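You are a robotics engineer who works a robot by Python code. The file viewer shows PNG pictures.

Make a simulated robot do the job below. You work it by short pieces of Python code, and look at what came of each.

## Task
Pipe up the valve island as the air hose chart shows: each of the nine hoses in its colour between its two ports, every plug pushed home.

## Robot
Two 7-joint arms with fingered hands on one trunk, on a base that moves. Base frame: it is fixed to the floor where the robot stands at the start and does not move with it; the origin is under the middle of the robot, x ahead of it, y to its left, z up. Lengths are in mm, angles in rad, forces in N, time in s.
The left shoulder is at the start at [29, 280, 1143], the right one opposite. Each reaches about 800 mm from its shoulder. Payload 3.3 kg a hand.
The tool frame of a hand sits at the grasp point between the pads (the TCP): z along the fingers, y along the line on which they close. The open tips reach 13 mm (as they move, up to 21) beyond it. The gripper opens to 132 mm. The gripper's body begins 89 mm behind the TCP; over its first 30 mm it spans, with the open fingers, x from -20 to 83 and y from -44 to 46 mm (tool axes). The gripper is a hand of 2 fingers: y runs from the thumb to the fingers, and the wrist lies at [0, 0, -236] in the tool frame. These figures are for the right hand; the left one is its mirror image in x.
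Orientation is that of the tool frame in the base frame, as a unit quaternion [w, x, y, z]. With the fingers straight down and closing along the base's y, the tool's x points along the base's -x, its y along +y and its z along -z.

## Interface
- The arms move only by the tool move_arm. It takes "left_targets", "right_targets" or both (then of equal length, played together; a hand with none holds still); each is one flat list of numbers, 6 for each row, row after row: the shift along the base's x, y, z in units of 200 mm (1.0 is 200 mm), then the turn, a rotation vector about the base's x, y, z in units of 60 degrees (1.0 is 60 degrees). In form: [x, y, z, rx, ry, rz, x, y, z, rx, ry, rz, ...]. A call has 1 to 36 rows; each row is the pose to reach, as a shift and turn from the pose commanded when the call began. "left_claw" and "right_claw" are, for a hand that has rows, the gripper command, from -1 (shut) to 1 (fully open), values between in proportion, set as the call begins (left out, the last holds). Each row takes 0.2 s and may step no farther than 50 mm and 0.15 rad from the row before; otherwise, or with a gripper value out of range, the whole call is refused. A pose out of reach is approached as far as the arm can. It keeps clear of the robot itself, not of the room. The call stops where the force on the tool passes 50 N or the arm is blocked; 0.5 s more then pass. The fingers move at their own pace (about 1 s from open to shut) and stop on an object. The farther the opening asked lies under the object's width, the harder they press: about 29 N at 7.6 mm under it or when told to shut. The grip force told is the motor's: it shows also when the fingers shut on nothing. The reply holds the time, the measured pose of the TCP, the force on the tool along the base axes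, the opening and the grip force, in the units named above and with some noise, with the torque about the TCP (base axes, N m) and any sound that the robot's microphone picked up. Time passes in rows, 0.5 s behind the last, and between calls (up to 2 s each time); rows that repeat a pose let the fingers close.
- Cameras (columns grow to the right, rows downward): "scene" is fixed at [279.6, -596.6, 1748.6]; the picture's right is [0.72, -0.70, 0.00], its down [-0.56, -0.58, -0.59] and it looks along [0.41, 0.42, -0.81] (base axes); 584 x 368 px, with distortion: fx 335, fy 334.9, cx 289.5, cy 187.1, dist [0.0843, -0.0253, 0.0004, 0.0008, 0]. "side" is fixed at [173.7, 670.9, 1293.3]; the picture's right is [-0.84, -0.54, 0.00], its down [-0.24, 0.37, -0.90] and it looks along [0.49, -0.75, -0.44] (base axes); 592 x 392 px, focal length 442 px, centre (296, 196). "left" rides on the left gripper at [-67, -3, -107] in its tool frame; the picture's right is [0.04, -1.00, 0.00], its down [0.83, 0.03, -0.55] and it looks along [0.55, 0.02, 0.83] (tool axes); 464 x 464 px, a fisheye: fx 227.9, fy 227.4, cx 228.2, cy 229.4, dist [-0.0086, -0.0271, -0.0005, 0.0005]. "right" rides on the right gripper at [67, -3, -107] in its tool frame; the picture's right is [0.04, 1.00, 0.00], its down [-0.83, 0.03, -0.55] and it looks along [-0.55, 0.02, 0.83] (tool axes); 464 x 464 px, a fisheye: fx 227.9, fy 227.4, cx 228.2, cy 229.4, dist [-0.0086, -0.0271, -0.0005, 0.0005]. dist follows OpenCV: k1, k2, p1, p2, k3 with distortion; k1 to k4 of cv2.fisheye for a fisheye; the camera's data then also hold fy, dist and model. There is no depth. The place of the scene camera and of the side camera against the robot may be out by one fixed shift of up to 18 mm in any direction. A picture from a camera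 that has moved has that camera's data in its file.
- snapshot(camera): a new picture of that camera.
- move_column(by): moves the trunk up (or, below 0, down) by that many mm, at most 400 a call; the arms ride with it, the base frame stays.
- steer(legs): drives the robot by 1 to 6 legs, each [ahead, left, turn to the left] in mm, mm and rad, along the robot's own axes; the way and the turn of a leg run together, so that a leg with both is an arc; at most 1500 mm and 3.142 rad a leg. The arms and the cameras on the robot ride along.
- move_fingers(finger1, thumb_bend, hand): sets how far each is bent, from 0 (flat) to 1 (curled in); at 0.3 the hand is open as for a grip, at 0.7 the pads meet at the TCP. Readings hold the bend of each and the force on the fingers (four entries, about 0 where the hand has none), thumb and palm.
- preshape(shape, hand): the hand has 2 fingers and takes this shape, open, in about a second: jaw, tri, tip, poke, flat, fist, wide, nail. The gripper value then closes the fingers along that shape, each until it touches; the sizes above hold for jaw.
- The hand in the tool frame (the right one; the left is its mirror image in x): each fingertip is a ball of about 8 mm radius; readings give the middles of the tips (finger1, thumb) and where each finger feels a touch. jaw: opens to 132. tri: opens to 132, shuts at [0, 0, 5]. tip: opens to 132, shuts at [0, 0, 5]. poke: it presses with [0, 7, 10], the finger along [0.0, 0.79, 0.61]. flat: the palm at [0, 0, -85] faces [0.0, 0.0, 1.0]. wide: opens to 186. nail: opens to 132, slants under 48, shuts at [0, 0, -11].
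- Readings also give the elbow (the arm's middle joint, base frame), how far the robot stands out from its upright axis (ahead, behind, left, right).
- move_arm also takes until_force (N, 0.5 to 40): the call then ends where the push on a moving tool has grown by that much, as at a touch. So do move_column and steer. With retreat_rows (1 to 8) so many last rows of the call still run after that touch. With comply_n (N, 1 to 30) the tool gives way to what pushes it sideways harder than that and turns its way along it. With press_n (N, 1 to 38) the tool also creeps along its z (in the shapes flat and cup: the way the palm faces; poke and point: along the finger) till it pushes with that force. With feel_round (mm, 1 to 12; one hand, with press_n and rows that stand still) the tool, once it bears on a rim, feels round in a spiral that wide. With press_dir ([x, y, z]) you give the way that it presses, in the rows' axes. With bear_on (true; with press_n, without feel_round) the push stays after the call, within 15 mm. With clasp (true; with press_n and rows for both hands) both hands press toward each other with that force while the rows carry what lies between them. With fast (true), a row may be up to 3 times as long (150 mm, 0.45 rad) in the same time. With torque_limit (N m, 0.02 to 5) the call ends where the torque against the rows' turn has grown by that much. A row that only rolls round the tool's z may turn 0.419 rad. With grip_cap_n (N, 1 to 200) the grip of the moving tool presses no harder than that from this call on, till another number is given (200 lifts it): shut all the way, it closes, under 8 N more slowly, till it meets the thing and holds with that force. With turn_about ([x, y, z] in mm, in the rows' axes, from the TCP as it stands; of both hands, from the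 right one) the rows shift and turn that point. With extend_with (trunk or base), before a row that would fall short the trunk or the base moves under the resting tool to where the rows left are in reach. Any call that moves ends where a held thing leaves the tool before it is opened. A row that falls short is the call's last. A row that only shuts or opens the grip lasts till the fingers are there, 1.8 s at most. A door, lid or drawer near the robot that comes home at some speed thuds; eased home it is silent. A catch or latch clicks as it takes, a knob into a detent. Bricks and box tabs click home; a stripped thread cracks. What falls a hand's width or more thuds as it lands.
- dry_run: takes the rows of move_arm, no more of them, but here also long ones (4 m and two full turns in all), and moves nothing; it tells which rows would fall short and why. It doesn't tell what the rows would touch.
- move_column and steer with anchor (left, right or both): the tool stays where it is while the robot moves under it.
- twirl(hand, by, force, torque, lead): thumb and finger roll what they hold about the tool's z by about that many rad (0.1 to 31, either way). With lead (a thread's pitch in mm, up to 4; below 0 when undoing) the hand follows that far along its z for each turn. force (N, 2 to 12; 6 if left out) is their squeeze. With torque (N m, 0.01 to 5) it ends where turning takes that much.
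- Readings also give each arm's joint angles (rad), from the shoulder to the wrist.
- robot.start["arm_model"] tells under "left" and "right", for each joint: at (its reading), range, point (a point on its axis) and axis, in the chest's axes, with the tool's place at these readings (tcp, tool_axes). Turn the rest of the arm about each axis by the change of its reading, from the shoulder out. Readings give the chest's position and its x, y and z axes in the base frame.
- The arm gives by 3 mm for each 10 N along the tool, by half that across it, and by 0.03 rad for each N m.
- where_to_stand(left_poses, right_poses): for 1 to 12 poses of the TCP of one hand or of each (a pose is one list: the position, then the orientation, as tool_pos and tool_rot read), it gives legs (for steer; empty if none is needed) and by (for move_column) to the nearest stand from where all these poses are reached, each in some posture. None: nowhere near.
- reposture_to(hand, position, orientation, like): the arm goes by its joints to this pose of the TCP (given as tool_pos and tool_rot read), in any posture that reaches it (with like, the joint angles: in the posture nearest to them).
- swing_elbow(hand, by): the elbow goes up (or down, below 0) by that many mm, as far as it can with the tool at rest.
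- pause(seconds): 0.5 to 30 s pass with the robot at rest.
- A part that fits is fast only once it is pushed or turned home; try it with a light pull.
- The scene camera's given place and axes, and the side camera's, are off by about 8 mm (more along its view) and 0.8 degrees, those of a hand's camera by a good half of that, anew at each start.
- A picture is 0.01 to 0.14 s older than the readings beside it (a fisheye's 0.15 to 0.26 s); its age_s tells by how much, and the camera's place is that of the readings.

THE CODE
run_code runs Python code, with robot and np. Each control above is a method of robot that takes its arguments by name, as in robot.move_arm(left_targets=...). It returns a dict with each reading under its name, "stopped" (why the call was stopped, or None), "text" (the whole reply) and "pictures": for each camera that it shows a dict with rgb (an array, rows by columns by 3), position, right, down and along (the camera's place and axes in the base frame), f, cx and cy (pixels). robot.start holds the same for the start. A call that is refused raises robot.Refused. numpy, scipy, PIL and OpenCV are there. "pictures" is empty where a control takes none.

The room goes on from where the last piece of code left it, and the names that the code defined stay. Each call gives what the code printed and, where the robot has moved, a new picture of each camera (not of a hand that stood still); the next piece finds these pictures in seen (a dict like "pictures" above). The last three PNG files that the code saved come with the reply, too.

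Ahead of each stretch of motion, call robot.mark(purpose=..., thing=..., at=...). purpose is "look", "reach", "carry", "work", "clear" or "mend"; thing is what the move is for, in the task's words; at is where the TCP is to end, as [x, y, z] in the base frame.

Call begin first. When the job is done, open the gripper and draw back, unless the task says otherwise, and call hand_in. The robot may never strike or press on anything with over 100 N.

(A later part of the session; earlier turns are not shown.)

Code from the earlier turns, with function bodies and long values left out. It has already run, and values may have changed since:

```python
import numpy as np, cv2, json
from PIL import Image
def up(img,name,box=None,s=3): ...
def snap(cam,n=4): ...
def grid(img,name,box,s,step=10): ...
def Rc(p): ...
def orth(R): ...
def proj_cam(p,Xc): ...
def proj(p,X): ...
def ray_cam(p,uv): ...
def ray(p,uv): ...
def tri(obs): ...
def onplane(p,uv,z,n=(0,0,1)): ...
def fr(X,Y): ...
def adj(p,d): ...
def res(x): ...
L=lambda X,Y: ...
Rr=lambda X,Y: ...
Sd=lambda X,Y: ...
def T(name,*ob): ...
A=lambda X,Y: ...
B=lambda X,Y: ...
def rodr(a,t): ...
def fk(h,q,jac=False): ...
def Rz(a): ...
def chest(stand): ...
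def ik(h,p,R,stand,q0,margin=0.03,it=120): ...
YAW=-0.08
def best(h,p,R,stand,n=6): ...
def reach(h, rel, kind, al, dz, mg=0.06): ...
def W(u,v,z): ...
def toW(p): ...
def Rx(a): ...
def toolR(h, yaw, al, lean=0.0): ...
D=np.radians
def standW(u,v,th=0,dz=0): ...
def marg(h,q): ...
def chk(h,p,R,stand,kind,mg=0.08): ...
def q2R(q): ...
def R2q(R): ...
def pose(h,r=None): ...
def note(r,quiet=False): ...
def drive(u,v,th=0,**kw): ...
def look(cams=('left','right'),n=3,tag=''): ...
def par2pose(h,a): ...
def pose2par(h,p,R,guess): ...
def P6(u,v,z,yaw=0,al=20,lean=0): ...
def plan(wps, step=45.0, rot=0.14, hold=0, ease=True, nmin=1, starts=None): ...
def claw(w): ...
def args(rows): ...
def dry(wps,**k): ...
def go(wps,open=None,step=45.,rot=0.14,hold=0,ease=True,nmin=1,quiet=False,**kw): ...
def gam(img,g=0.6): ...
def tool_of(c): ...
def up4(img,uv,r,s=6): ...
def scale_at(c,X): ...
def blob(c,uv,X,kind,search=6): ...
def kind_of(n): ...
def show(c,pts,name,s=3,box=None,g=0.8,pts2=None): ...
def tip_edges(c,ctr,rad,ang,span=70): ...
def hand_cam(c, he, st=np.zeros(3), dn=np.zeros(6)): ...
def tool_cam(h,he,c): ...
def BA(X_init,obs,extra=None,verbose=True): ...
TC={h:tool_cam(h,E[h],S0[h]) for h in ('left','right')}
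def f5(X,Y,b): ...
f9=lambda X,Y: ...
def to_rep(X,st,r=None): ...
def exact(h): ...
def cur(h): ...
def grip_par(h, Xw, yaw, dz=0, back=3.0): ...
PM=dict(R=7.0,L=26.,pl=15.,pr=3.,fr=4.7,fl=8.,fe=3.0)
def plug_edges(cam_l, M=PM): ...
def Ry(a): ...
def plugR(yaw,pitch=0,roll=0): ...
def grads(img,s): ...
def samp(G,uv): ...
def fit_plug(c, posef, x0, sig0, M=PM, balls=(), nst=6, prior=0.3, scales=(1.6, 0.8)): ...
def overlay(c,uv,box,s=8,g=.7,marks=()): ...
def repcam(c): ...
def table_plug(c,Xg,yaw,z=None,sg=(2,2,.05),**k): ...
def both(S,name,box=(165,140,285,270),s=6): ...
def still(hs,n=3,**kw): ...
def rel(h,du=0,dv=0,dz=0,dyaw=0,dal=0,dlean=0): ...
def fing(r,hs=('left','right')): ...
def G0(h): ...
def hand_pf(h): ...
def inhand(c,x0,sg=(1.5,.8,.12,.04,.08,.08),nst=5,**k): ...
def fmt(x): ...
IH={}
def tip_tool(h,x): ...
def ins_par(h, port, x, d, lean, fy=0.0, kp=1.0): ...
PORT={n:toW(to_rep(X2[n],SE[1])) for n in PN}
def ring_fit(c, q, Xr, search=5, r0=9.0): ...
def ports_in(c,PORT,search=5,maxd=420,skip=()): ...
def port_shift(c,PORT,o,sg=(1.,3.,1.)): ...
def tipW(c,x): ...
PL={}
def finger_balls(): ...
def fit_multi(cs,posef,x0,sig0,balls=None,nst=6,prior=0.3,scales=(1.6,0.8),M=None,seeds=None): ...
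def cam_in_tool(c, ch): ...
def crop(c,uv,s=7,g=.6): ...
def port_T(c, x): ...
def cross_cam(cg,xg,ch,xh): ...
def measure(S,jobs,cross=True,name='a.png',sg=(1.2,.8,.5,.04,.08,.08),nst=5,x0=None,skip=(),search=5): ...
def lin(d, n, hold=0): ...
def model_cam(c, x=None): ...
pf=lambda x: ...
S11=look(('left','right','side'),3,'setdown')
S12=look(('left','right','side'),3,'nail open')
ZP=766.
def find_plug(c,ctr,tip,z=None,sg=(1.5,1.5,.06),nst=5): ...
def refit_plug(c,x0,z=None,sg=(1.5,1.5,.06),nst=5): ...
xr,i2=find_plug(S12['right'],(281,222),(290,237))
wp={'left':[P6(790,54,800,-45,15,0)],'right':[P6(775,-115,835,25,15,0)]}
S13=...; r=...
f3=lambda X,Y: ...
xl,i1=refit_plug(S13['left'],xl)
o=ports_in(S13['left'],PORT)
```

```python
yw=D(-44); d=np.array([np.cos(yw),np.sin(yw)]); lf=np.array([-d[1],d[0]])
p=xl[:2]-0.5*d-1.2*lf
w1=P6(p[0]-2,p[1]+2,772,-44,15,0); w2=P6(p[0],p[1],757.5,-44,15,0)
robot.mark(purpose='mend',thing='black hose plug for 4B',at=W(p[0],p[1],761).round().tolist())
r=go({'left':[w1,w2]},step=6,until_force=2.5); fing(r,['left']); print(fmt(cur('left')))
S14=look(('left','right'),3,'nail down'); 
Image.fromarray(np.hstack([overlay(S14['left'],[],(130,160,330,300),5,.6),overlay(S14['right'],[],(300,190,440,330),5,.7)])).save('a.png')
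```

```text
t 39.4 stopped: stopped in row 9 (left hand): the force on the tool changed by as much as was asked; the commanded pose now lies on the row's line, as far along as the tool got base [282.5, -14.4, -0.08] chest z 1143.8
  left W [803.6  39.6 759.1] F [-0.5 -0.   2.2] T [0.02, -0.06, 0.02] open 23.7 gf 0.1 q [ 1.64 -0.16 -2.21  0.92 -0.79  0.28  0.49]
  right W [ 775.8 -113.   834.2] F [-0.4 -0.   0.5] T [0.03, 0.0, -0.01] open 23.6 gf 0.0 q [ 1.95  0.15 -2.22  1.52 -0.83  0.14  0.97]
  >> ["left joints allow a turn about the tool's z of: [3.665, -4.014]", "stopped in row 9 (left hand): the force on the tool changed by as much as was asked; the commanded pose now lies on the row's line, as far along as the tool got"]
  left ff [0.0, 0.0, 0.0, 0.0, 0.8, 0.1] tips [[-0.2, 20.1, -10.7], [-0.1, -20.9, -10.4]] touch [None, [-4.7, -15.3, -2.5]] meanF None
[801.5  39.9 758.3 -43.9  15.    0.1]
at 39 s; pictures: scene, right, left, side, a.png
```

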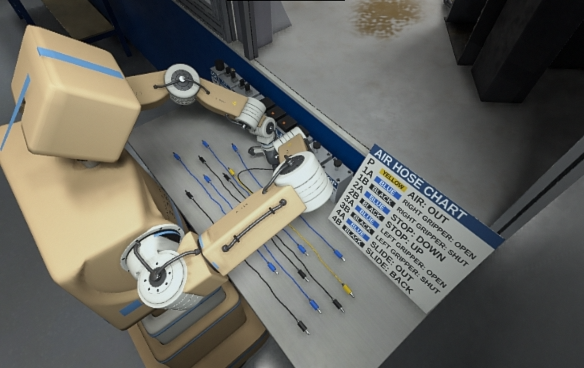

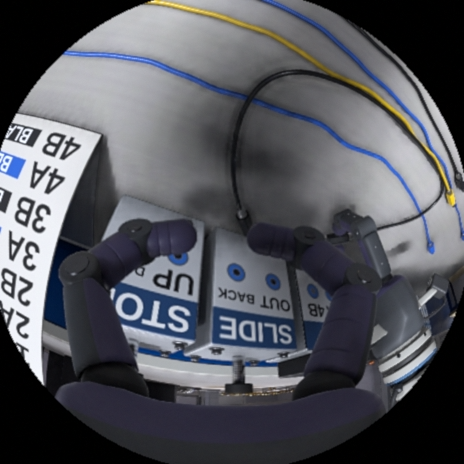

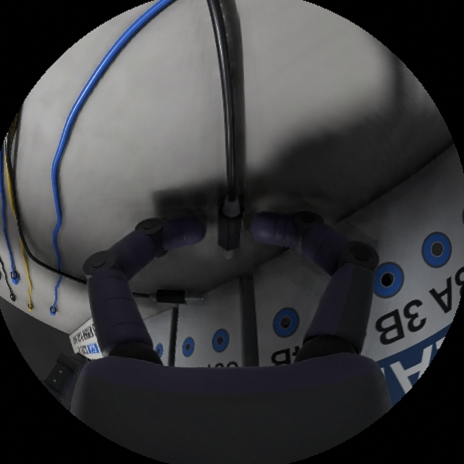

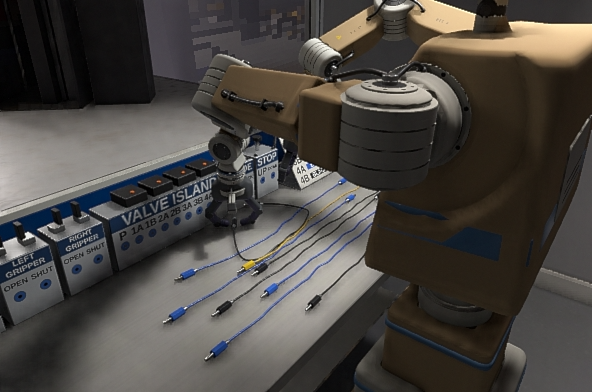

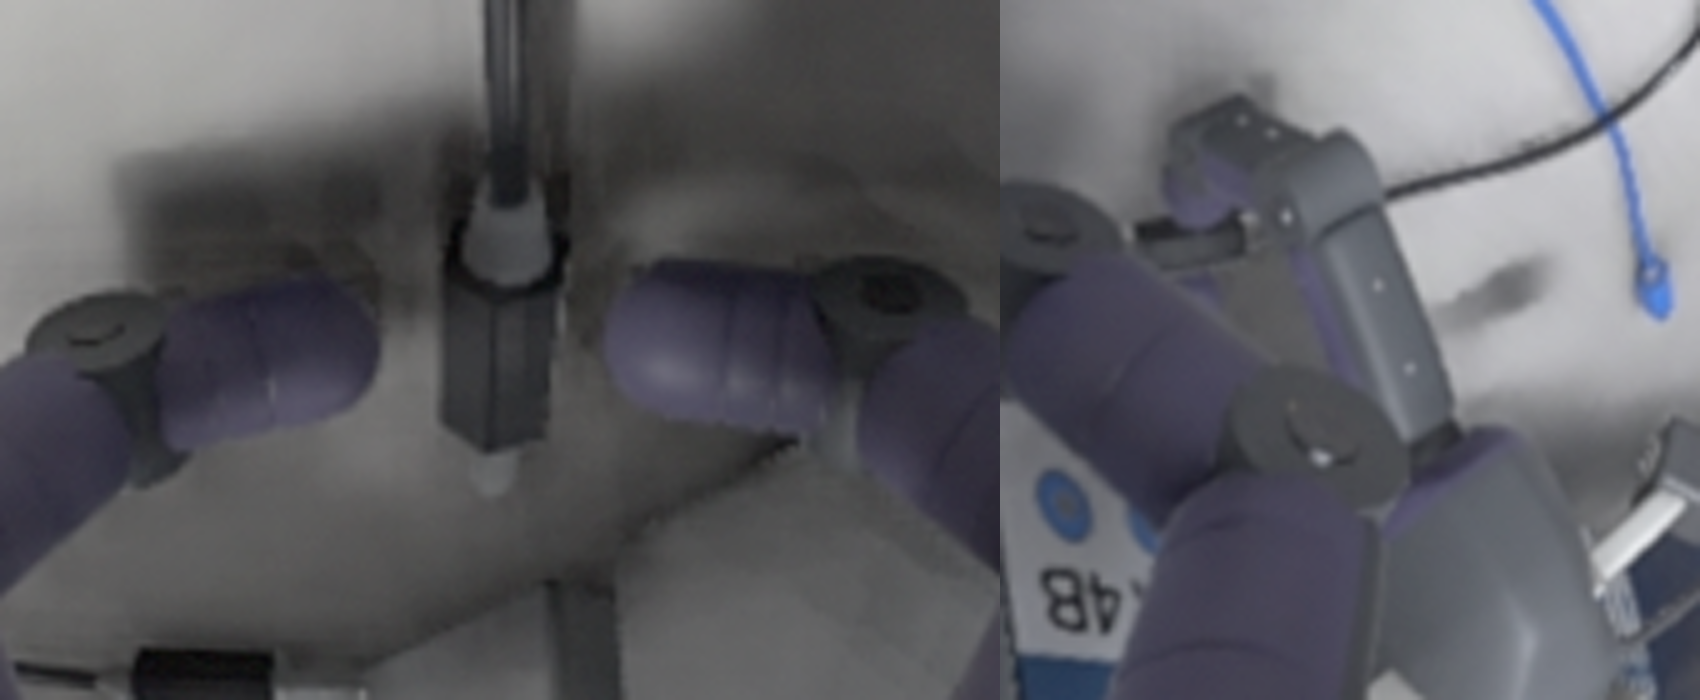

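```python
r=still(['left'],4,left_claw=-1,grip_cap_n=5,press_n=3,press_dir=[0,0,-1]); fing(r,['left']); print(fmt(cur('left')))
S15=look(('left',),3,'nail shut'); 
Image.fromarray(overlay(S15['left'],[],(130,160,330,300),6,.6)).save('a.png')
```

```text
t 41.5 stopped: None base [282.5, -14.4, -0.08] chest z 1143.8
  left W [802.9  38.3 756.5] F [ 1.  -0.2  3.8] T [0.07, 0.0, 0.03] open 10.1 gf 4.9 q [ 1.63 -0.16 -2.21  0.91 -0.79  0.28  0.49]
  right W [ 775.9 -113.1  834.2] F [-0.6 -0.  -0.3] T [0.02, 0.01, -0.04] open 23.6 gf 0.1 q [ 1.95  0.15 -2.22  1.52 -0.83  0.14  0.97]
  >> ["left joints allow a turn about the tool's z of: [3.665, -4.189]"]
  left ff [4.2, 0.1, 0.0, 0.0, 5.8, 0.1] tips [[0.5, 12.1, -11.8], [-0.5, -13.2, -12.1]] touch [[1.1, 6.4, -12.0], [-2.0, -7.6, -8.4]] meanF [ 0.6 -0.2  3.7]
[802.3  39.9 756.4 -43.9  15.    0. ]
at 42 s; pictures: scene, left, side, a.png
```

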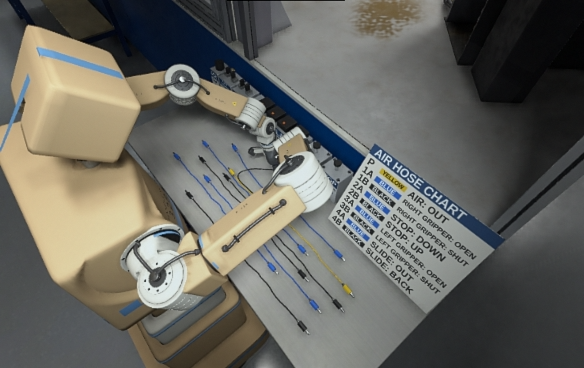

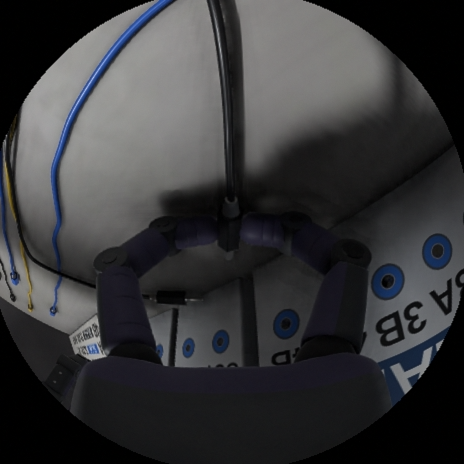

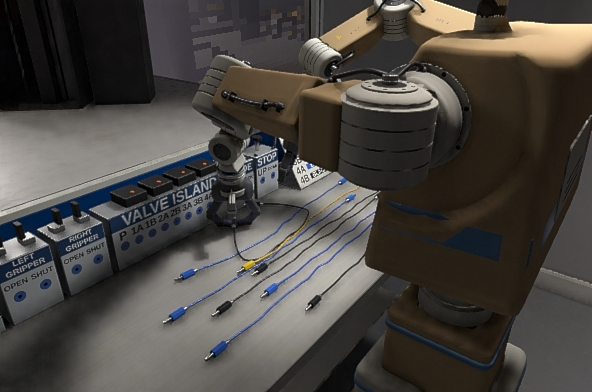

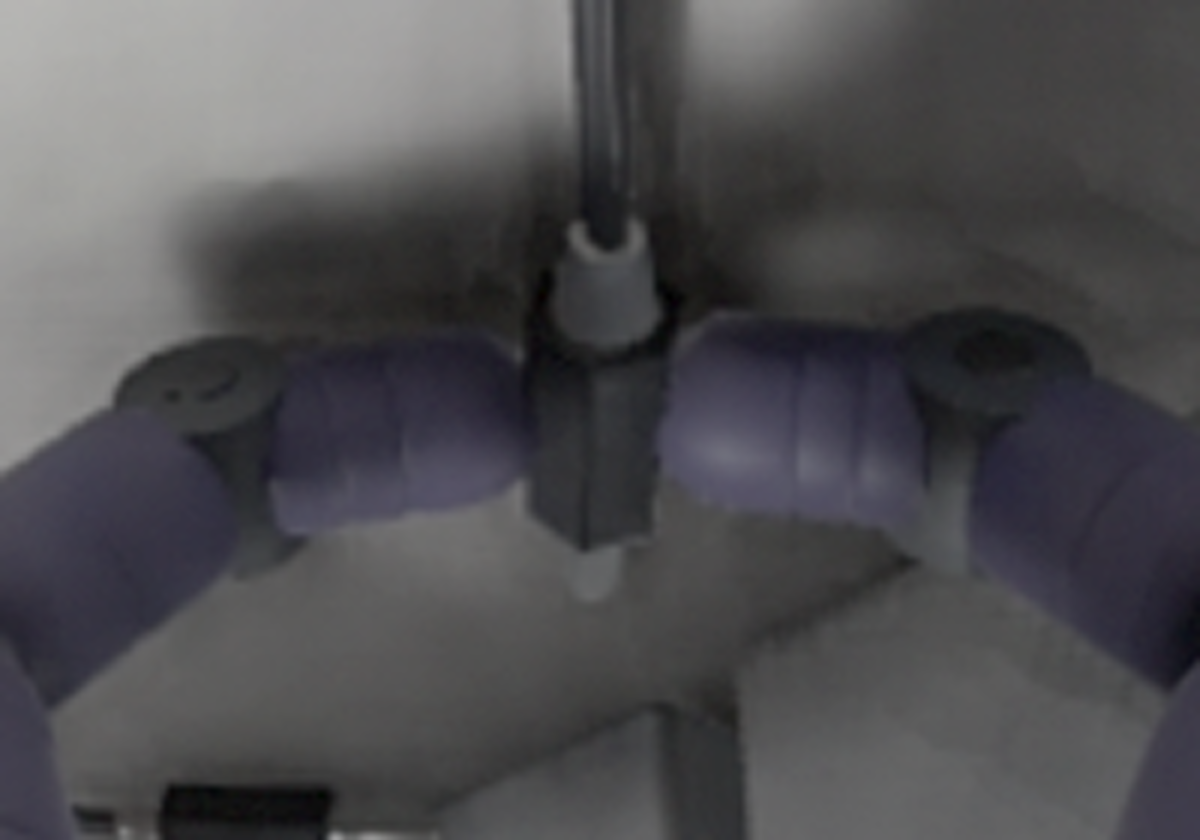

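```python
robot.mark(purpose='carry',thing='black hose plug to 4B',at=W(800,38,790).round().tolist())
r=go({'left':[rel('left',-2,0,14),P6(800,38,792,-5,15,0)]},step=10,rot=.12,grip_cap_n=20,open={'left':0}); fing(r,['left']); print(fmt(cur('left')))
S16=look(('left','right','side'),3,'nail lifted'); 
Image.fromarray(np.hstack([overlay(S16['left'],[],(130,160,330,300),5,.6),overlay(S16['right'],[],(300,190,440,330),5,.7)])).save('a.png')
```

```text
t 43.6 stopped: None base [282.5, -14.3, -0.08] chest z 1141.0
  left W [798.4  37.2 792.1] F [ 0.8 -0.5 -0.1] T [-0.03, -0.02, -0.03] open 7.1 gf 8.8 q [ 1.64 -0.24 -1.98  0.84 -1.13  0.06  1.06]
  right W [ 775.8 -113.4  834.8] F [0.6 0.3 0.6] T [0.01, 0.05, 0.01] open 23.6 gf 0.1 q [ 1.96  0.15 -2.22  1.53 -0.83  0.15  0.98]
  >> ["left joints allow a turn about the tool's z of: [1.396, -2.967]"]
  left ff [8.0, 0.0, 0.0, 0.0, 8.0, 0.0] tips [[0.1, 10.6, -10.6], [0.2, -13.1, -10.8]] touch [[0.6, 5.0, -12.1], [-0.3, -7.1, -10.9]] meanF None
[798.6  37.6 792.   -5.2  15.   -0. ]
at 44 s; pictures: scene, left, side, a.png
```

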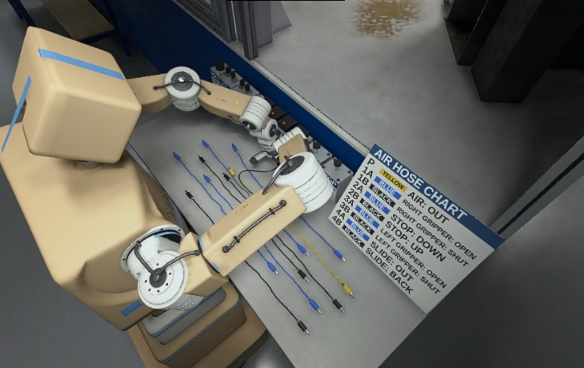

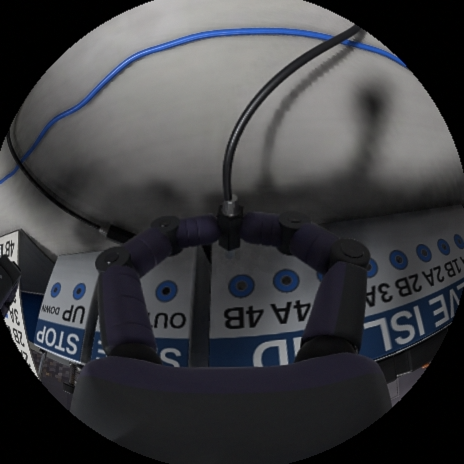

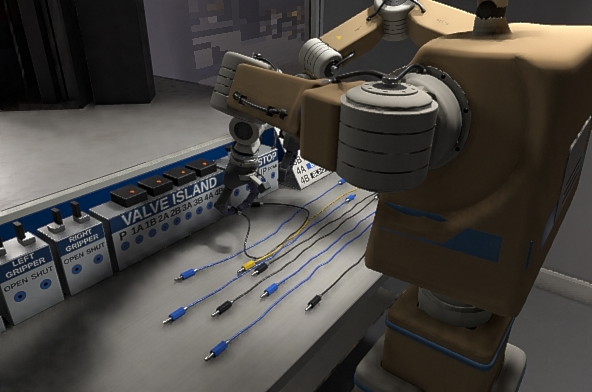

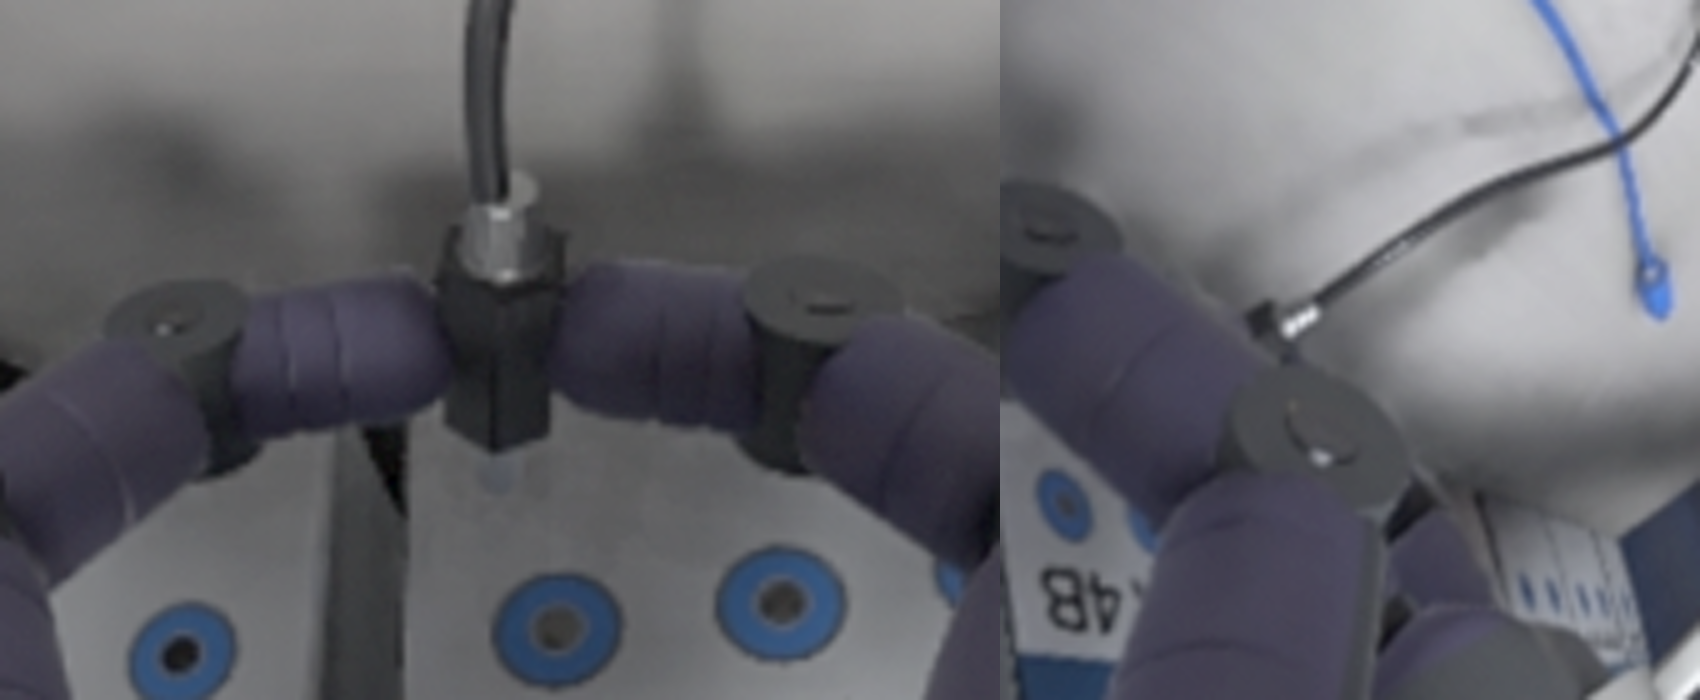

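```python
AL=15
def hand_pf(h):
    def pf(x):
        R=plugR(x[3],x[4],x[5]); piv=np.array([-2.85,x[1],x[2]]); return G0(h)@(piv+R@np.array([x[0],0,0])),G0(h)@R
    return pf
FING=[[(0,11.5,-11),(0,32,-21),(0,50,-49),(0,35,-85)],[(0,-12.5,-11),(0,-34,-21),(0,-51,-51),(0,-35,-85)]]; FB=finger_balls()
ims=[]
for S in (S15,S16):
    c=cam_in_tool(S['left'],S['left'])
    for hh in (9.,10.2,11.4):
        x,f,uvs,out=fit_multi([c],hand_pf('left'),[3+(10.2-hh)*1.1,0,hh,0,0,D(28)],(1.5,.8,.1,.05,.06,.1),FB,nst=5); print(S['left']['tag'],fmt(x),round(f,1),[(round(k[0]),fmt(k[1])[3:].tolist()) for k in out[1:]])
        if hh==10.2: ims.append(crop(c,uvs[0],9)); IH['left']=x
Image.fromarray(np.hstack(ims)).save('a.png')
```

```text
nail shut [ 1.8  1.1  9.  -3.9 -1.2 36.3] -29.4 [(-29, [-3.9, 0.0, 35.7]), (-29, [-3.9, -0.0, 35.1]), (-28, [-3.4, 0.3, 34.0]), (-28, [-3.4, 0.3, 32.8])]
nail shut [ 0.3  1.  10.2 -3.8 -1.8 35.8] -29.8 [(-30, [-3.8, -1.7, 36.2]), (-30, [-3.7, -0.7, 35.3]), (-30, [-3.8, -0.6, 35.8]), (-30, [-3.7, -0.6, 36.2])]
nail shut [-1.2  0.9 11.4 -3.7 -2.3 36.2] -29.8 [(-30, [-3.8, -1.2, 35.4]), (-29, [-3.7, -1.2, 36.3]), (-29, [-3.7, -1.3, 35.9]), (-29, [-3.7, -1.2, 35.8])]
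nail lifted [ 0.5  1.3  8.9 -2.9 -0.1 37.6] -27.1 [(-23, [-2.9, 0.3, 33.5]), (-23, [-3.0, 0.3, 33.1]), (-23, [-2.8, 0.3, 33.5]), (-16, [-0.0, -15.9, 37.4])]
nail lifted [-1.2  1.3 10.2 -2.8 -0.6 33. ] -23.9 [(-24, [-2.8, -0.5, 33.0]), (-24, [-2.8, -0.4, 33.7]), (-24, [-2.9, -0.3, 33.6]), (-15, [0.4, -12.9, 38.4])]
nail lifted [-2.7  1.2 11.4 -2.7 -1.2 33.3] -23.4 [(-23, [-2.7, -1.1, 33.0]), (-23, [-2.7, -1.3, 32.8]), (-19, [-1.7, -17.3, 30.2]), (-12, [1.3, -2.2, 30.8])]
at 44 s; pictures: a.png
```

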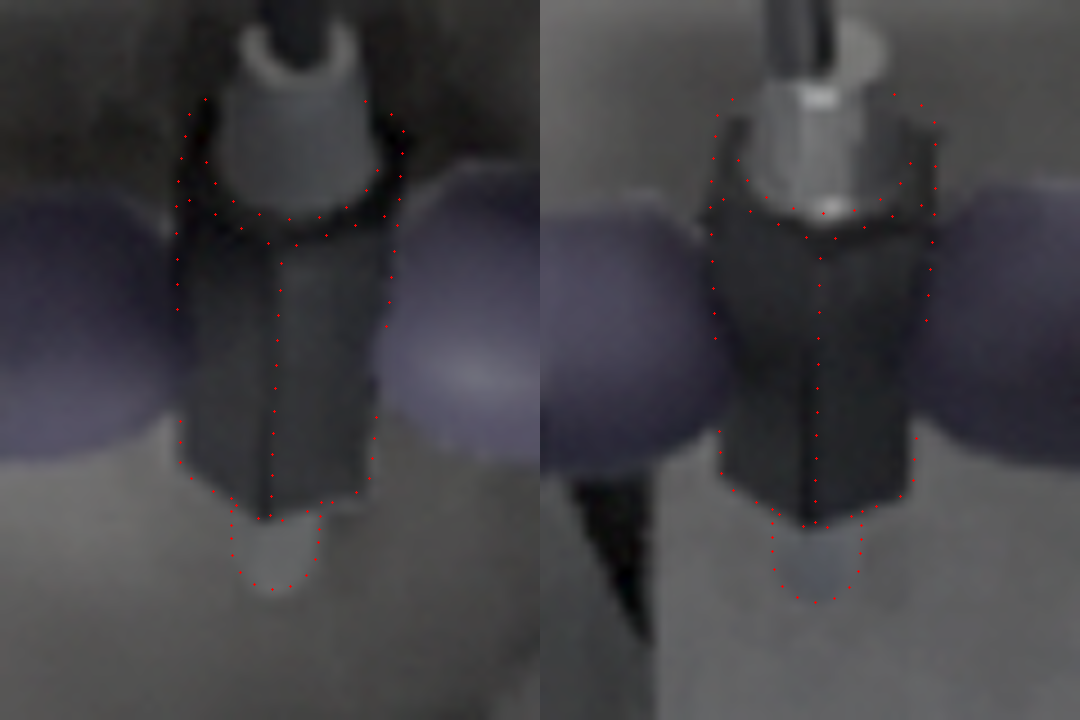

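```python
IH['left']=np.array([.4,1.3,9.0,D(-2.9),0,D(35)])
o=ports_in(S16['left'],PORT); sh,PL['left'],e=port_shift(S16['left'],PORT,o,(1.5,3,1.2)); print(fmt(sh))
a=ins_par('left',PL['left']['4B'],IH['left'],4,12); print(fmt(a))
robot.mark(purpose='carry',thing='black hose plug to 4B',at=W(*a[:3]).round().tolist())
r=go({'left':[a+[-8,0,-1,0,0,0],a]},step=9,rot=.08,hold=1); fing(r,['left'])
S17=look(('left','right','side'),4,'pre 4B'); res=measure(S17,{'left':'4B'},cross=False,sg=(1.2,.6,.15,.04,.06,.08))
```

```text
[-1.9  0.7 -0.5  0.2  0.   2.8]
[820.7  36.9 800.4   3.   14.4  12. ]
t 45.1 stopped: None base [282.5, -14.4, -0.08] chest z 1141.0
  left W [822.7  37.2 800.3] F [-0.2 -0.   0. ] T [-0.01, 0.01, -0.02] open 7.1 gf 9.1 q [ 1.61 -0.09 -1.86  0.9  -1.04  0.05  1.12]
  right W [ 775.8 -113.2  834.9] F [-0.  -0.8  0.9] T [0.0, -0.01, 0.0] open 23.6 gf 0.1 q [ 1.96  0.15 -2.22  1.53 -0.83  0.14  0.98]
  >> ["left joints allow a turn about the tool's z of: [4.712, -3.142]"]
  left ff [7.9, 0.1, 0.0, 0.0, 8.0, 0.1] tips [[0.1, 10.6, -10.6], [0.2, -13.1, -10.8]] touch [[0.1, 4.8, -12.2], [0.3, -6.6, -11.1]] meanF None
left shift [ 3.1  0.8  0.2  0.1 -0.  -0. ] ['2A', '2B', '4A', '4B', 'SB', 'SU', 'SD'] maxres 0.1
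left 4B inhand [ 0.6  1.3  9.1 -2.8 -0.1 35.7] -36 [(-36, [9.0, -2.9, -0.3]), (-36, [9.1, -2.9, -0.3]), (-35, [9.0, -2.8, -0.1]), (-34, [9.0, -2.8, -0.1])]
   port-tip [ 7.5 -3.3  0.4] axis [ 0.6 -0.1]
at 45 s; pictures: scene, left, side, a.png
```

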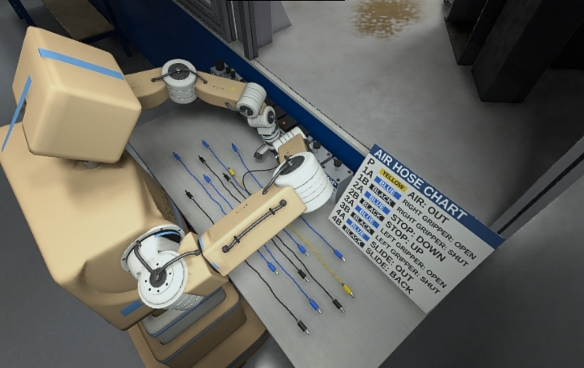

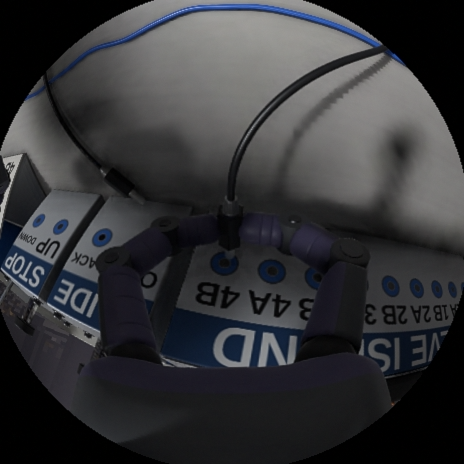

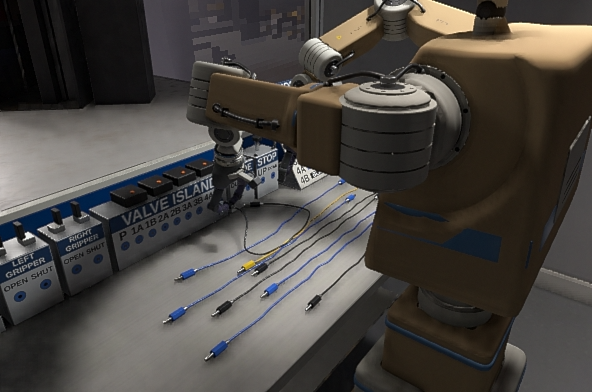

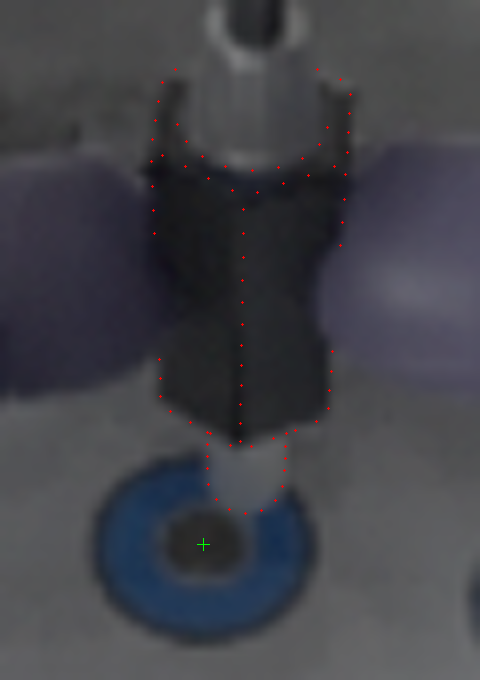

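```python
r=note(robot.pause(seconds=0.5)); fing(r,['left']); print(fmt(cur('left')))
S18=look(('left','right','side'),4,'pre 4B'); print(S18['left']['age_s']); res=measure(S18,{'left':'4B'},cross=False,sg=(1.2,.6,.15,.04,.06,.08))
```

```text
t 45.6 stopped: None base [282.5, -14.3, -0.08] chest z 1141.0
  left W [822.5  36.9 800.3] F [0.1 0.4 0.8] T [-0.02, -0.04, -0.03] open 7.1 gf 9.3 q [ 1.61 -0.09 -1.86  0.9  -1.03  0.05  1.13]
  right W [ 775.8 -113.1  834.9] F [-0.5 -0.  -0.2] T [0.02, -0.03, -0.02] open 23.6 gf 0.0 q [ 1.96  0.15 -2.22  1.53 -0.83  0.14  0.98]
  left ff [7.9, 0.1, 0.0, 0.0, 8.0, 0.0] tips [[0.1, 10.6, -10.6], [0.2, -13.1, -10.8]] touch [[0.1, 5.0, -12.0], [0.4, -6.5, -11.0]] meanF [ 0.4 -0.1 -0.2]
[822.   37.1 800.8   3.4  14.5  12. ]
0.223
left shift [-0.2  0.6 -0.2  0.1  0.   0. ] ['2A', '2B', '4A', '4B', 'SB', 'SU', 'SD'] maxres 0.1
left 4B inhand [ 0.6  1.3  9.  -2.7 -0.6 35.9] -36 [(-35, [9.1, -2.7, -0.6]), (-35, [9.1, -2.7, -0.6]), (-35, [9.0, -2.6, -0.5]), (-35, [9.1, -2.6, -0.6])]
   port-tip [ 4.2 -3.2  0.1] axis [ 0.5 -0.5]
at 46 s; pictures: scene, side, a.png
```

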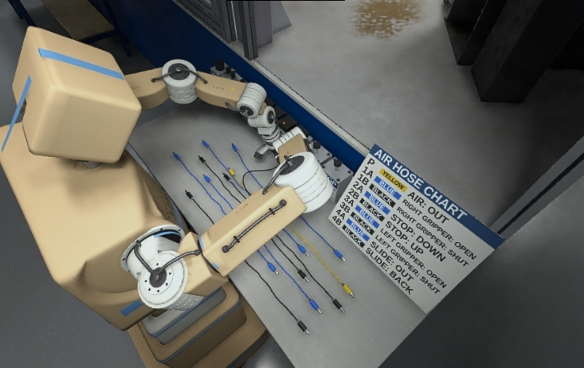

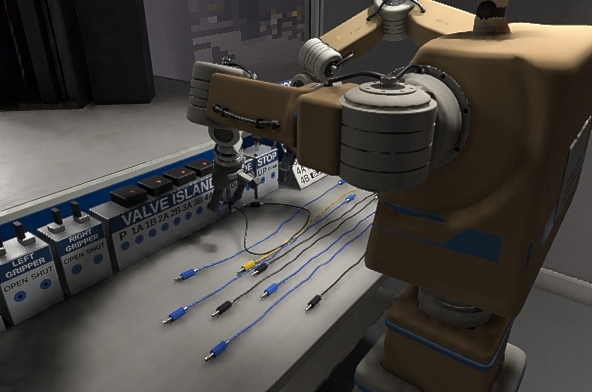

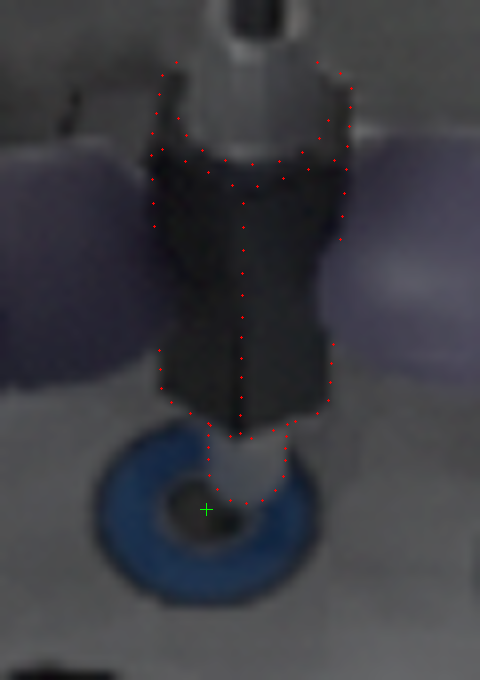

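```python
def ins_rows(res,depth=17.,stepu=2.5,rot=None):
    # res: {hand: port - tip}; line up first, then straight along the port's axis
    out={}
    for h,e in res.items():
        u1=max(0,min(e[0]-2.5,e[0]*.5)); pts=[(u1*.6,e[1]*.7,e[2]*.7),(u1,e[1],e[2])]; out[h]=(pts,u1,e)
    n=int(np.ceil(max(e[0]+depth-u1 for _,u1,e in out.values())/stepu)); a={}
    for h,(pts,u1,e) in out.items():
        pts=pts+[(u1+(e[0]+depth-u1)*(k+1)/n,e[1],e[2]) for k in range(n)]
        a[h+'_targets']=[float(x) for p in pts for x in np.r_[W(*p)/200,0,0,0]]
    return a
robot.mark(purpose='work',thing='black hose plug into 4B',at=(exact('left')[0]+W(*(res['left']+[16,0,0]))).round().tolist())
r=note(robot.move_arm(**ins_rows(res),until_force=6)); fing(r,['left']); print(fmt(cur('left')))
S19=look(('left','right'),4,'ins 4B'); res=measure(S19,{'left':'4B'},cross=False,sg=(2,.6,.15,.04,.06,.08))
```

```text
t 47.7 stopped: stopped in row 8 (left hand): the force on the tool changed by as much as was asked; the commanded pose now lies on the row's line, as far along as the tool got base [282.6, -14.4, -0.08] chest z 1140.4
  left W [832.9  33.2 801.3] F [ 4.1  0.8 -0.7] T [-0.03, 0.02, -0.02] open 6.8 gf 18.4 q [ 1.61 -0.14 -1.89  0.78 -1.03  0.1   1.08]
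  right W [ 775.9 -113.1  834.7] F [0.4 0.  0. ] T [-0.02, -0.01, 0.0] open 23.6 gf 0.1 q [ 1.96  0.15 -2.22  1.53 -0.83  0.14  0.98]
  >> ["left joints allow a turn about the tool's z of: [4.538, -3.316]", "stopped in row 8 (left hand): the force on the tool changed by as much as was asked; the commanded pose now lies on the row's line, as far along as the tool got"]
  left ff [15.5, 0.1, 0.1, 0.1, 16.1, 0.0] tips [[0.1, 10.2, -11.6], [0.1, -13.3, -12.3]] touch [[1.1, 5.1, -11.0], [0.0, -7.2, -11.4]] meanF None
[832.5  33.7 801.    3.4  14.6  12.1]
left shift [-1.   1.1  0.3  0.1 -0.  -0.1] ['2A', '2B', '4A', '4B', 'SB', 'SU', 'SD'] maxres 0.3
left 4B inhand [ 0.8  1.2  9.1 -2.3 -0.2 38.2] -23 [(-23, [9.1, -2.3, -0.2]), (-23, [9.1, -2.4, -0.2]), (-23, [9.0, -2.3, -0.4]), (-23, [9.1, -2.5, -0.9])]
   port-tip [-7.1  0.5  0.1] axis [ 1.  -0.1]
at 48 s; pictures: scene, left, side, a.png
```

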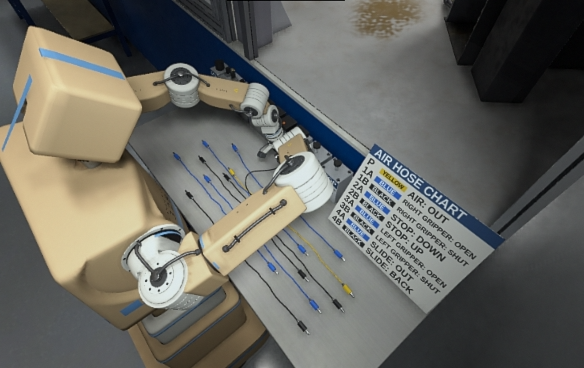

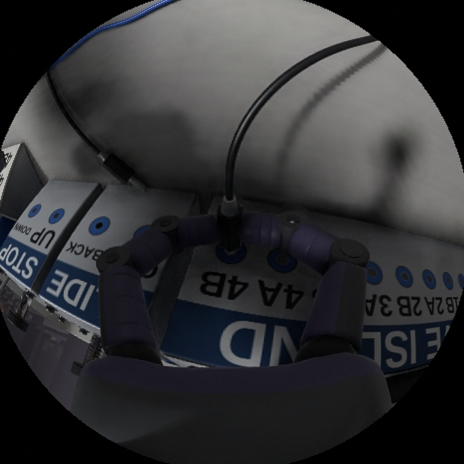

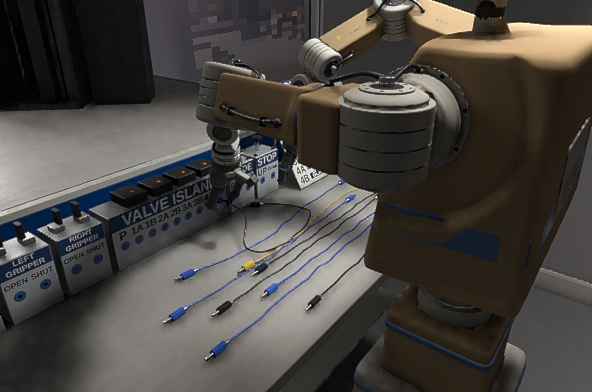

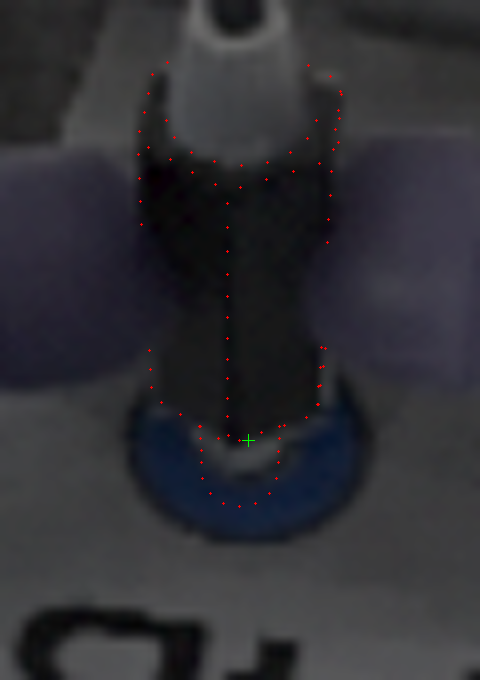

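```python
robot.mark(purpose='work',thing='black hose plug into 4B',at=(exact('left')[0]+W(9,0,0)).round().tolist())
r=note(robot.move_arm(**lin({'left':(14,.4,0)},7),until_force=20)); fing(r,['left']); print(fmt(cur('left')))
S20=look(('left','right','side'),4,'home 4B'); res=measure(S20,{'left':'4B'},cross=False,sg=(2,.6,.15,.04,.06,.08))
```

```text
t 49.6 stopped: None base [282.4, -14.3, -0.08] chest z 1141.5
  left W [842.   33.8 800.1] F [-16.3   3.3   0.4] T [-0.03, -0.17, 0.01] open 7.9 gf 20.3 q [ 1.59 -0.23 -1.96  0.57 -1.01  0.22  1.01]
  right W [ 775.4 -112.4  834.7] F [ 0.6 -0.5  0.2] T [0.0, 0.03, 0.01] open 23.6 gf 0.1 q [ 1.96  0.15 -2.22  1.52 -0.83  0.15  0.97]
  >> ["left joints allow a turn about the tool's z of: [4.538, -0.698]", 'heard: snap']
  left ff [17.7, 0.0, 0.1, 0.1, 21.0, 0.0] tips [[-0.2, 10.6, -12.2], [0.1, -13.3, -12.3]] touch [[1.1, 5.4, -11.1], [0.0, -6.7, -12.0]] meanF None
[841.3  32.9 801.5   3.3  14.3  12. ]
left shift [-1.1 -0.   0.9  0.2 -0.   0. ] ['2A', '2B', 'SB', 'SU'] maxres 0.1
left 4B inhand [-0.2  1.4  9.1 -1.3 -0.9 35.2] -20 [(-20, [9.1, -1.4, -0.7]), (-20, [9.1, -1.3, -0.7]), (-19, [9.1, -1.4, -0.9]), (-19, [9.1, -1.3, -1.0])]
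   port-tip [-15.1  -0.2   0.8] axis [ 1.7 -1.3]
at 50 s; pictures: scene, left, side, a.png
```

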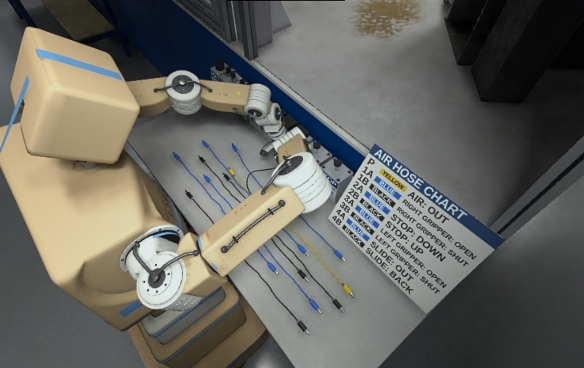

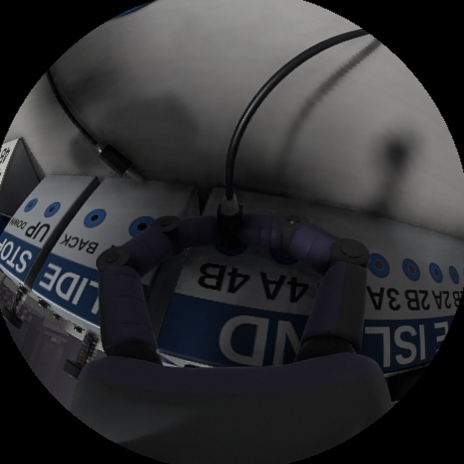

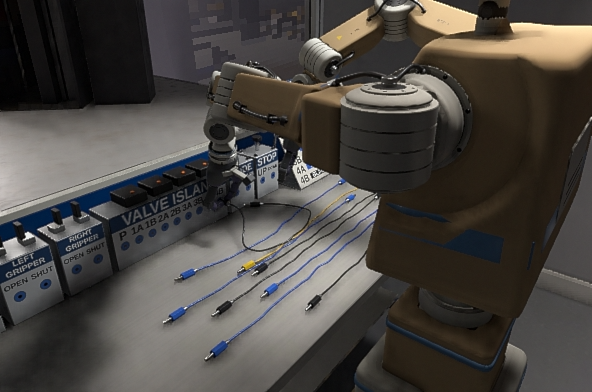

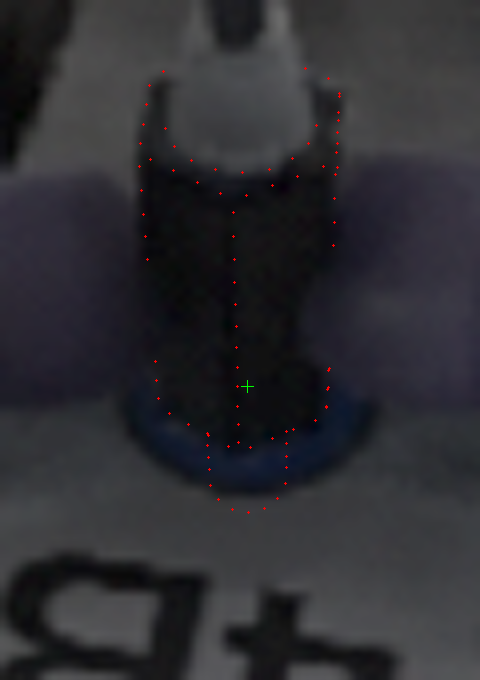

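```python
robot.mark(purpose='work',thing='black hose plug in 4B, press home',at=exact('left')[0].round().tolist())
r=note(robot.move_arm(**lin({'left':(1.5,.3,0)},1,2))); fing(r,['left']); print(fmt(cur('left')))
S21=look(('left','right','side'),6,'home 4B'); res=measure(S21,{'left':'4B'},cross=False,sg=(2,.6,.15,.04,.06,.08))
Image.fromarray(np.hstack([overlay(S['side'],[],(195,175,255,225),12,.5) for S in (S18,S20,S21)])).save('b.png')
```

```text
t 50.2 stopped: None base [282.4, -14.3, -0.08] chest z 1141.5
  left W [842.2  33.7 799.9] F [-18.7   4.    2.4] T [-0.04, -0.2, 0.0] open 8.1 gf 20.0 q [ 1.59 -0.24 -1.96  0.55 -1.01  0.23  1.  ]
  right W [ 775.5 -112.4  834.8] F [0.1 0.4 0.3] T [-0.01, 0.0, 0.04] open 23.6 gf 0.0 q [ 1.96  0.15 -2.22  1.52 -0.83  0.15  0.97]
  >> ["left joints allow a turn about the tool's z of: [4.538, -0.524]"]
  left ff [17.7, 0.0, 0.0, 0.0, 22.2, 0.0] tips [[-0.2, 10.6, -12.2], [0.1, -13.3, -12.3]] touch [[1.0, 5.5, -11.5], [-0.1, -8.0, -11.7]] meanF [-17.8   4.7   2.5]
[841.6  32.8 801.5   3.3  14.3  11.9]
left shift [-1.2  0.2  1.   0.1 -0.  -0. ] ['2A', '2B', '3A', 'SB', 'SU'] maxres 0.2
left 4B inhand [-0.4  1.6  9.2 -0.8 -1.2 34.7] -22 [(-22, [9.1, -1.1, -1.2]), (-22, [9.2, -0.7, -1.1]), (-22, [9.2, -0.9, -1.2]), (-19, [9.1, -0.7, -1.1])]
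   port-tip [-15.3  -0.3   1.1] axis [ 2.1 -1.6]
at 50 s; pictures: scene, side, a.png
```

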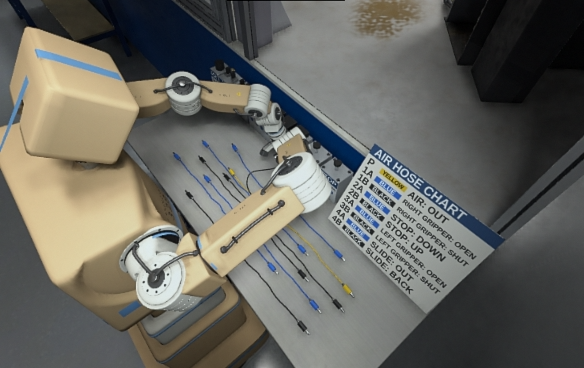

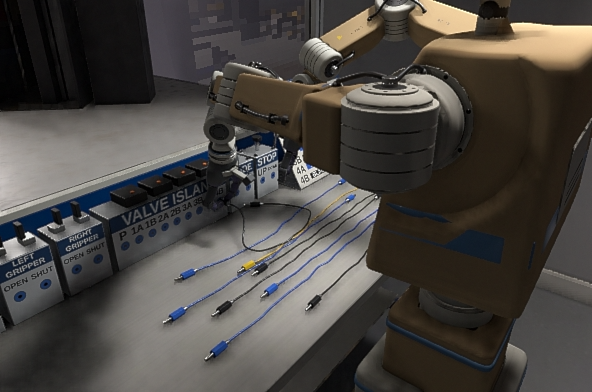

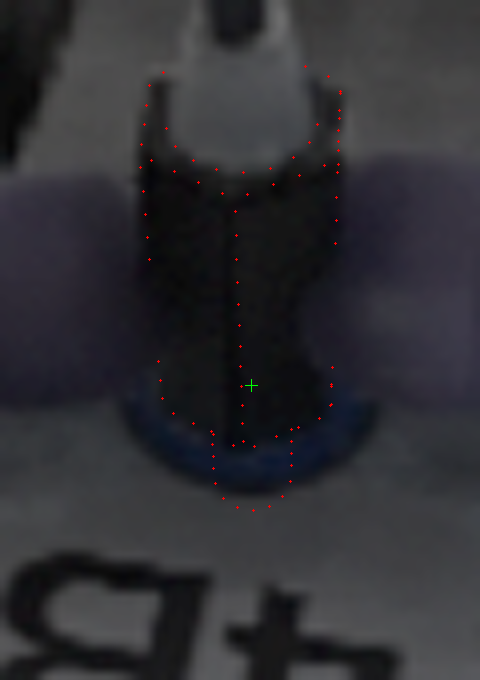

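```python
robot.mark(purpose='work',thing='black hose plug in 4B, light pull',at=exact('left')[0].round().tolist())
r=note(robot.move_arm(**lin({'left':(-7.5,0,0)},2,2))); fing(r,['left']); print(fmt(cur('left')))
S22=look(('left',),4,'pull 4B'); res=measure(S22,{'left':'4B'},cross=False,sg=(2,.6,.15,.04,.06,.08))
```

```text
t 51.5 stopped: None base [282.5, -14.4, -0.08] chest z 1140.6
  left W [840.1  34.3 800.4] F [0.4 0.4 0.3] T [0.01, 0.02, -0.05] open 7.2 gf 8.9 q [ 1.6  -0.18 -1.91  0.66 -1.02  0.16  1.03]
  right W [ 776.5 -114.6  835.9] F [ 0.7  0.4 -0.8] T [0.01, 0.01, -0.02] open 23.6 gf 0.0 q [ 1.96  0.15 -2.22  1.53 -0.83  0.14  0.98]
  >> ["left joints allow a turn about the tool's z of: [4.538, -3.316]"]
  left ff [9.4, 0.0, 0.0, 0.0, 8.6, 0.0] tips [[0.5, 11.1, -11.9], [0.1, -13.3, -12.3]] touch [[0.0, 4.7, -11.7], [0.5, -6.6, -11.0]] meanF [-0.1 -0.2  0.4]
[841.1  33.2 801.6   3.3  14.5  12. ]
left shift [-0.3 -0.4  0.1  0.2 -0.  -0.1] ['2A', '2B', 'SB', 'SU'] maxres 0.1
left 4B inhand [-0.4  1.2  9.3 -2.1 -1.8 33.9] -19 [(-19, [9.2, -2.2, -1.8]), (-19, [9.2, -2.3, -1.9]), (-19, [9.3, -2.2, -1.9]), (-19, [9.2, -2.3, -2.0])]
   port-tip [-13.8  -0.3   0.1] axis [ 0.8 -1.8]
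at 51 s; pictures: scene, side, a.png
```

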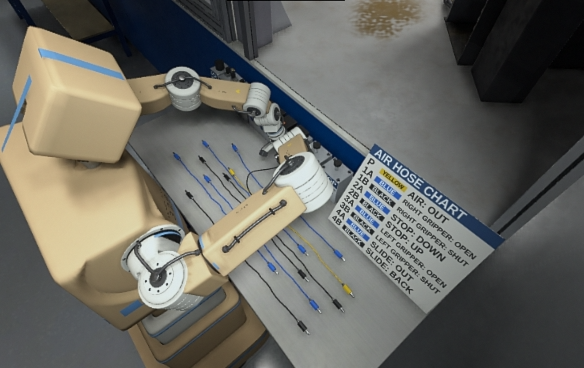

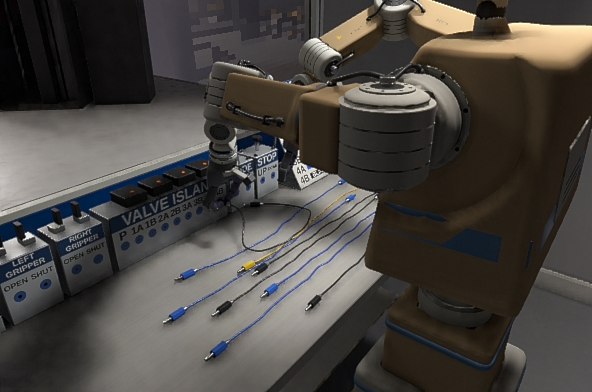

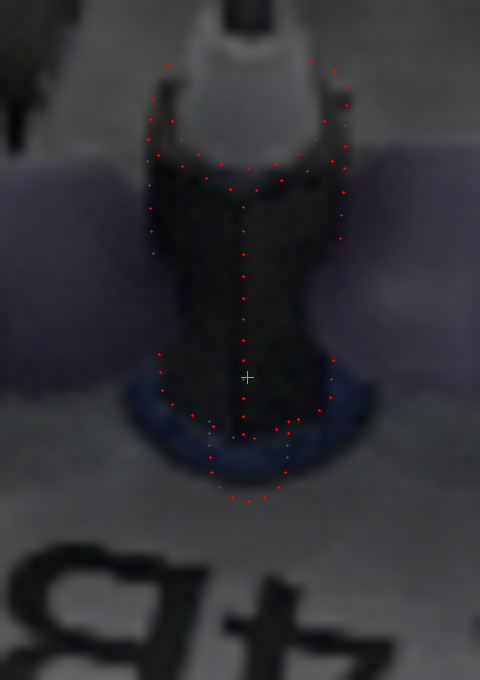

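```python
r=note(robot.move_arm(**lin({'left':(-3,0,0)},1,3))); fing(r,['left']); print(fmt(cur('left')))
S23=look(('left',),4,'pull 4B'); res=measure(S23,{'left':'4B'},cross=False,sg=(2,.6,.15,.04,.06,.08))
Image.fromarray(np.hstack([overlay(S['left'],[],(200,190,260,275),8,.45) for S in (S21,S22,S23)])).save('b.png')
```

```text
t 52.4 stopped: None base [282.5, -14.3, -0.08] chest z 1141.7
  left W [840.2  35.2 802.1] F [8.4 0.2 0. ] T [0.02, 0.1, -0.07] open 6.6 gf 20.0 q [ 1.6  -0.17 -1.9   0.7  -1.03  0.14  1.04]
  right W [ 776.8 -114.5  835.9] F [-1.1  0.3  0.3] T [-0.01, 0.01, -0.01] open 23.6 gf 0.1 q [ 1.96  0.16 -2.22  1.53 -0.83  0.14  0.98]
  >> ["left joints allow a turn about the tool's z of: [4.538, -3.316]"]
  left ff [15.9, 0.0, 0.0, 0.0, 15.1, 0.1] tips [[0.5, 11.1, -11.9], [0.1, -13.3, -12.3]] touch [[1.1, 4.8, -10.6], [0.1, -6.7, -11.5]] meanF [ 8.3 -0.4  0.6]
[840.1  34.1 801.5   3.3  14.7  12. ]
left shift [-0.3 -0.1  0.2  0.2 -0.   0. ] ['2A', '2B', 'SO', 'SB', 'SU'] maxres 0.2
left 4B inhand [ 0.3  1.1  9.3 -2.8 -1.9 33.3] -20 [(-20, [9.3, -2.9, -1.8]), (-20, [9.3, -2.8, -1.8]), (-20, [9.3, -2.6, -1.6]), (-20, [9.4, -2.7, -1.8])]
   port-tip [-13.6  -0.5   0. ] axis [ 0.1 -1.6]
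at 52 s; pictures: scene, side, a.png, b.png
```

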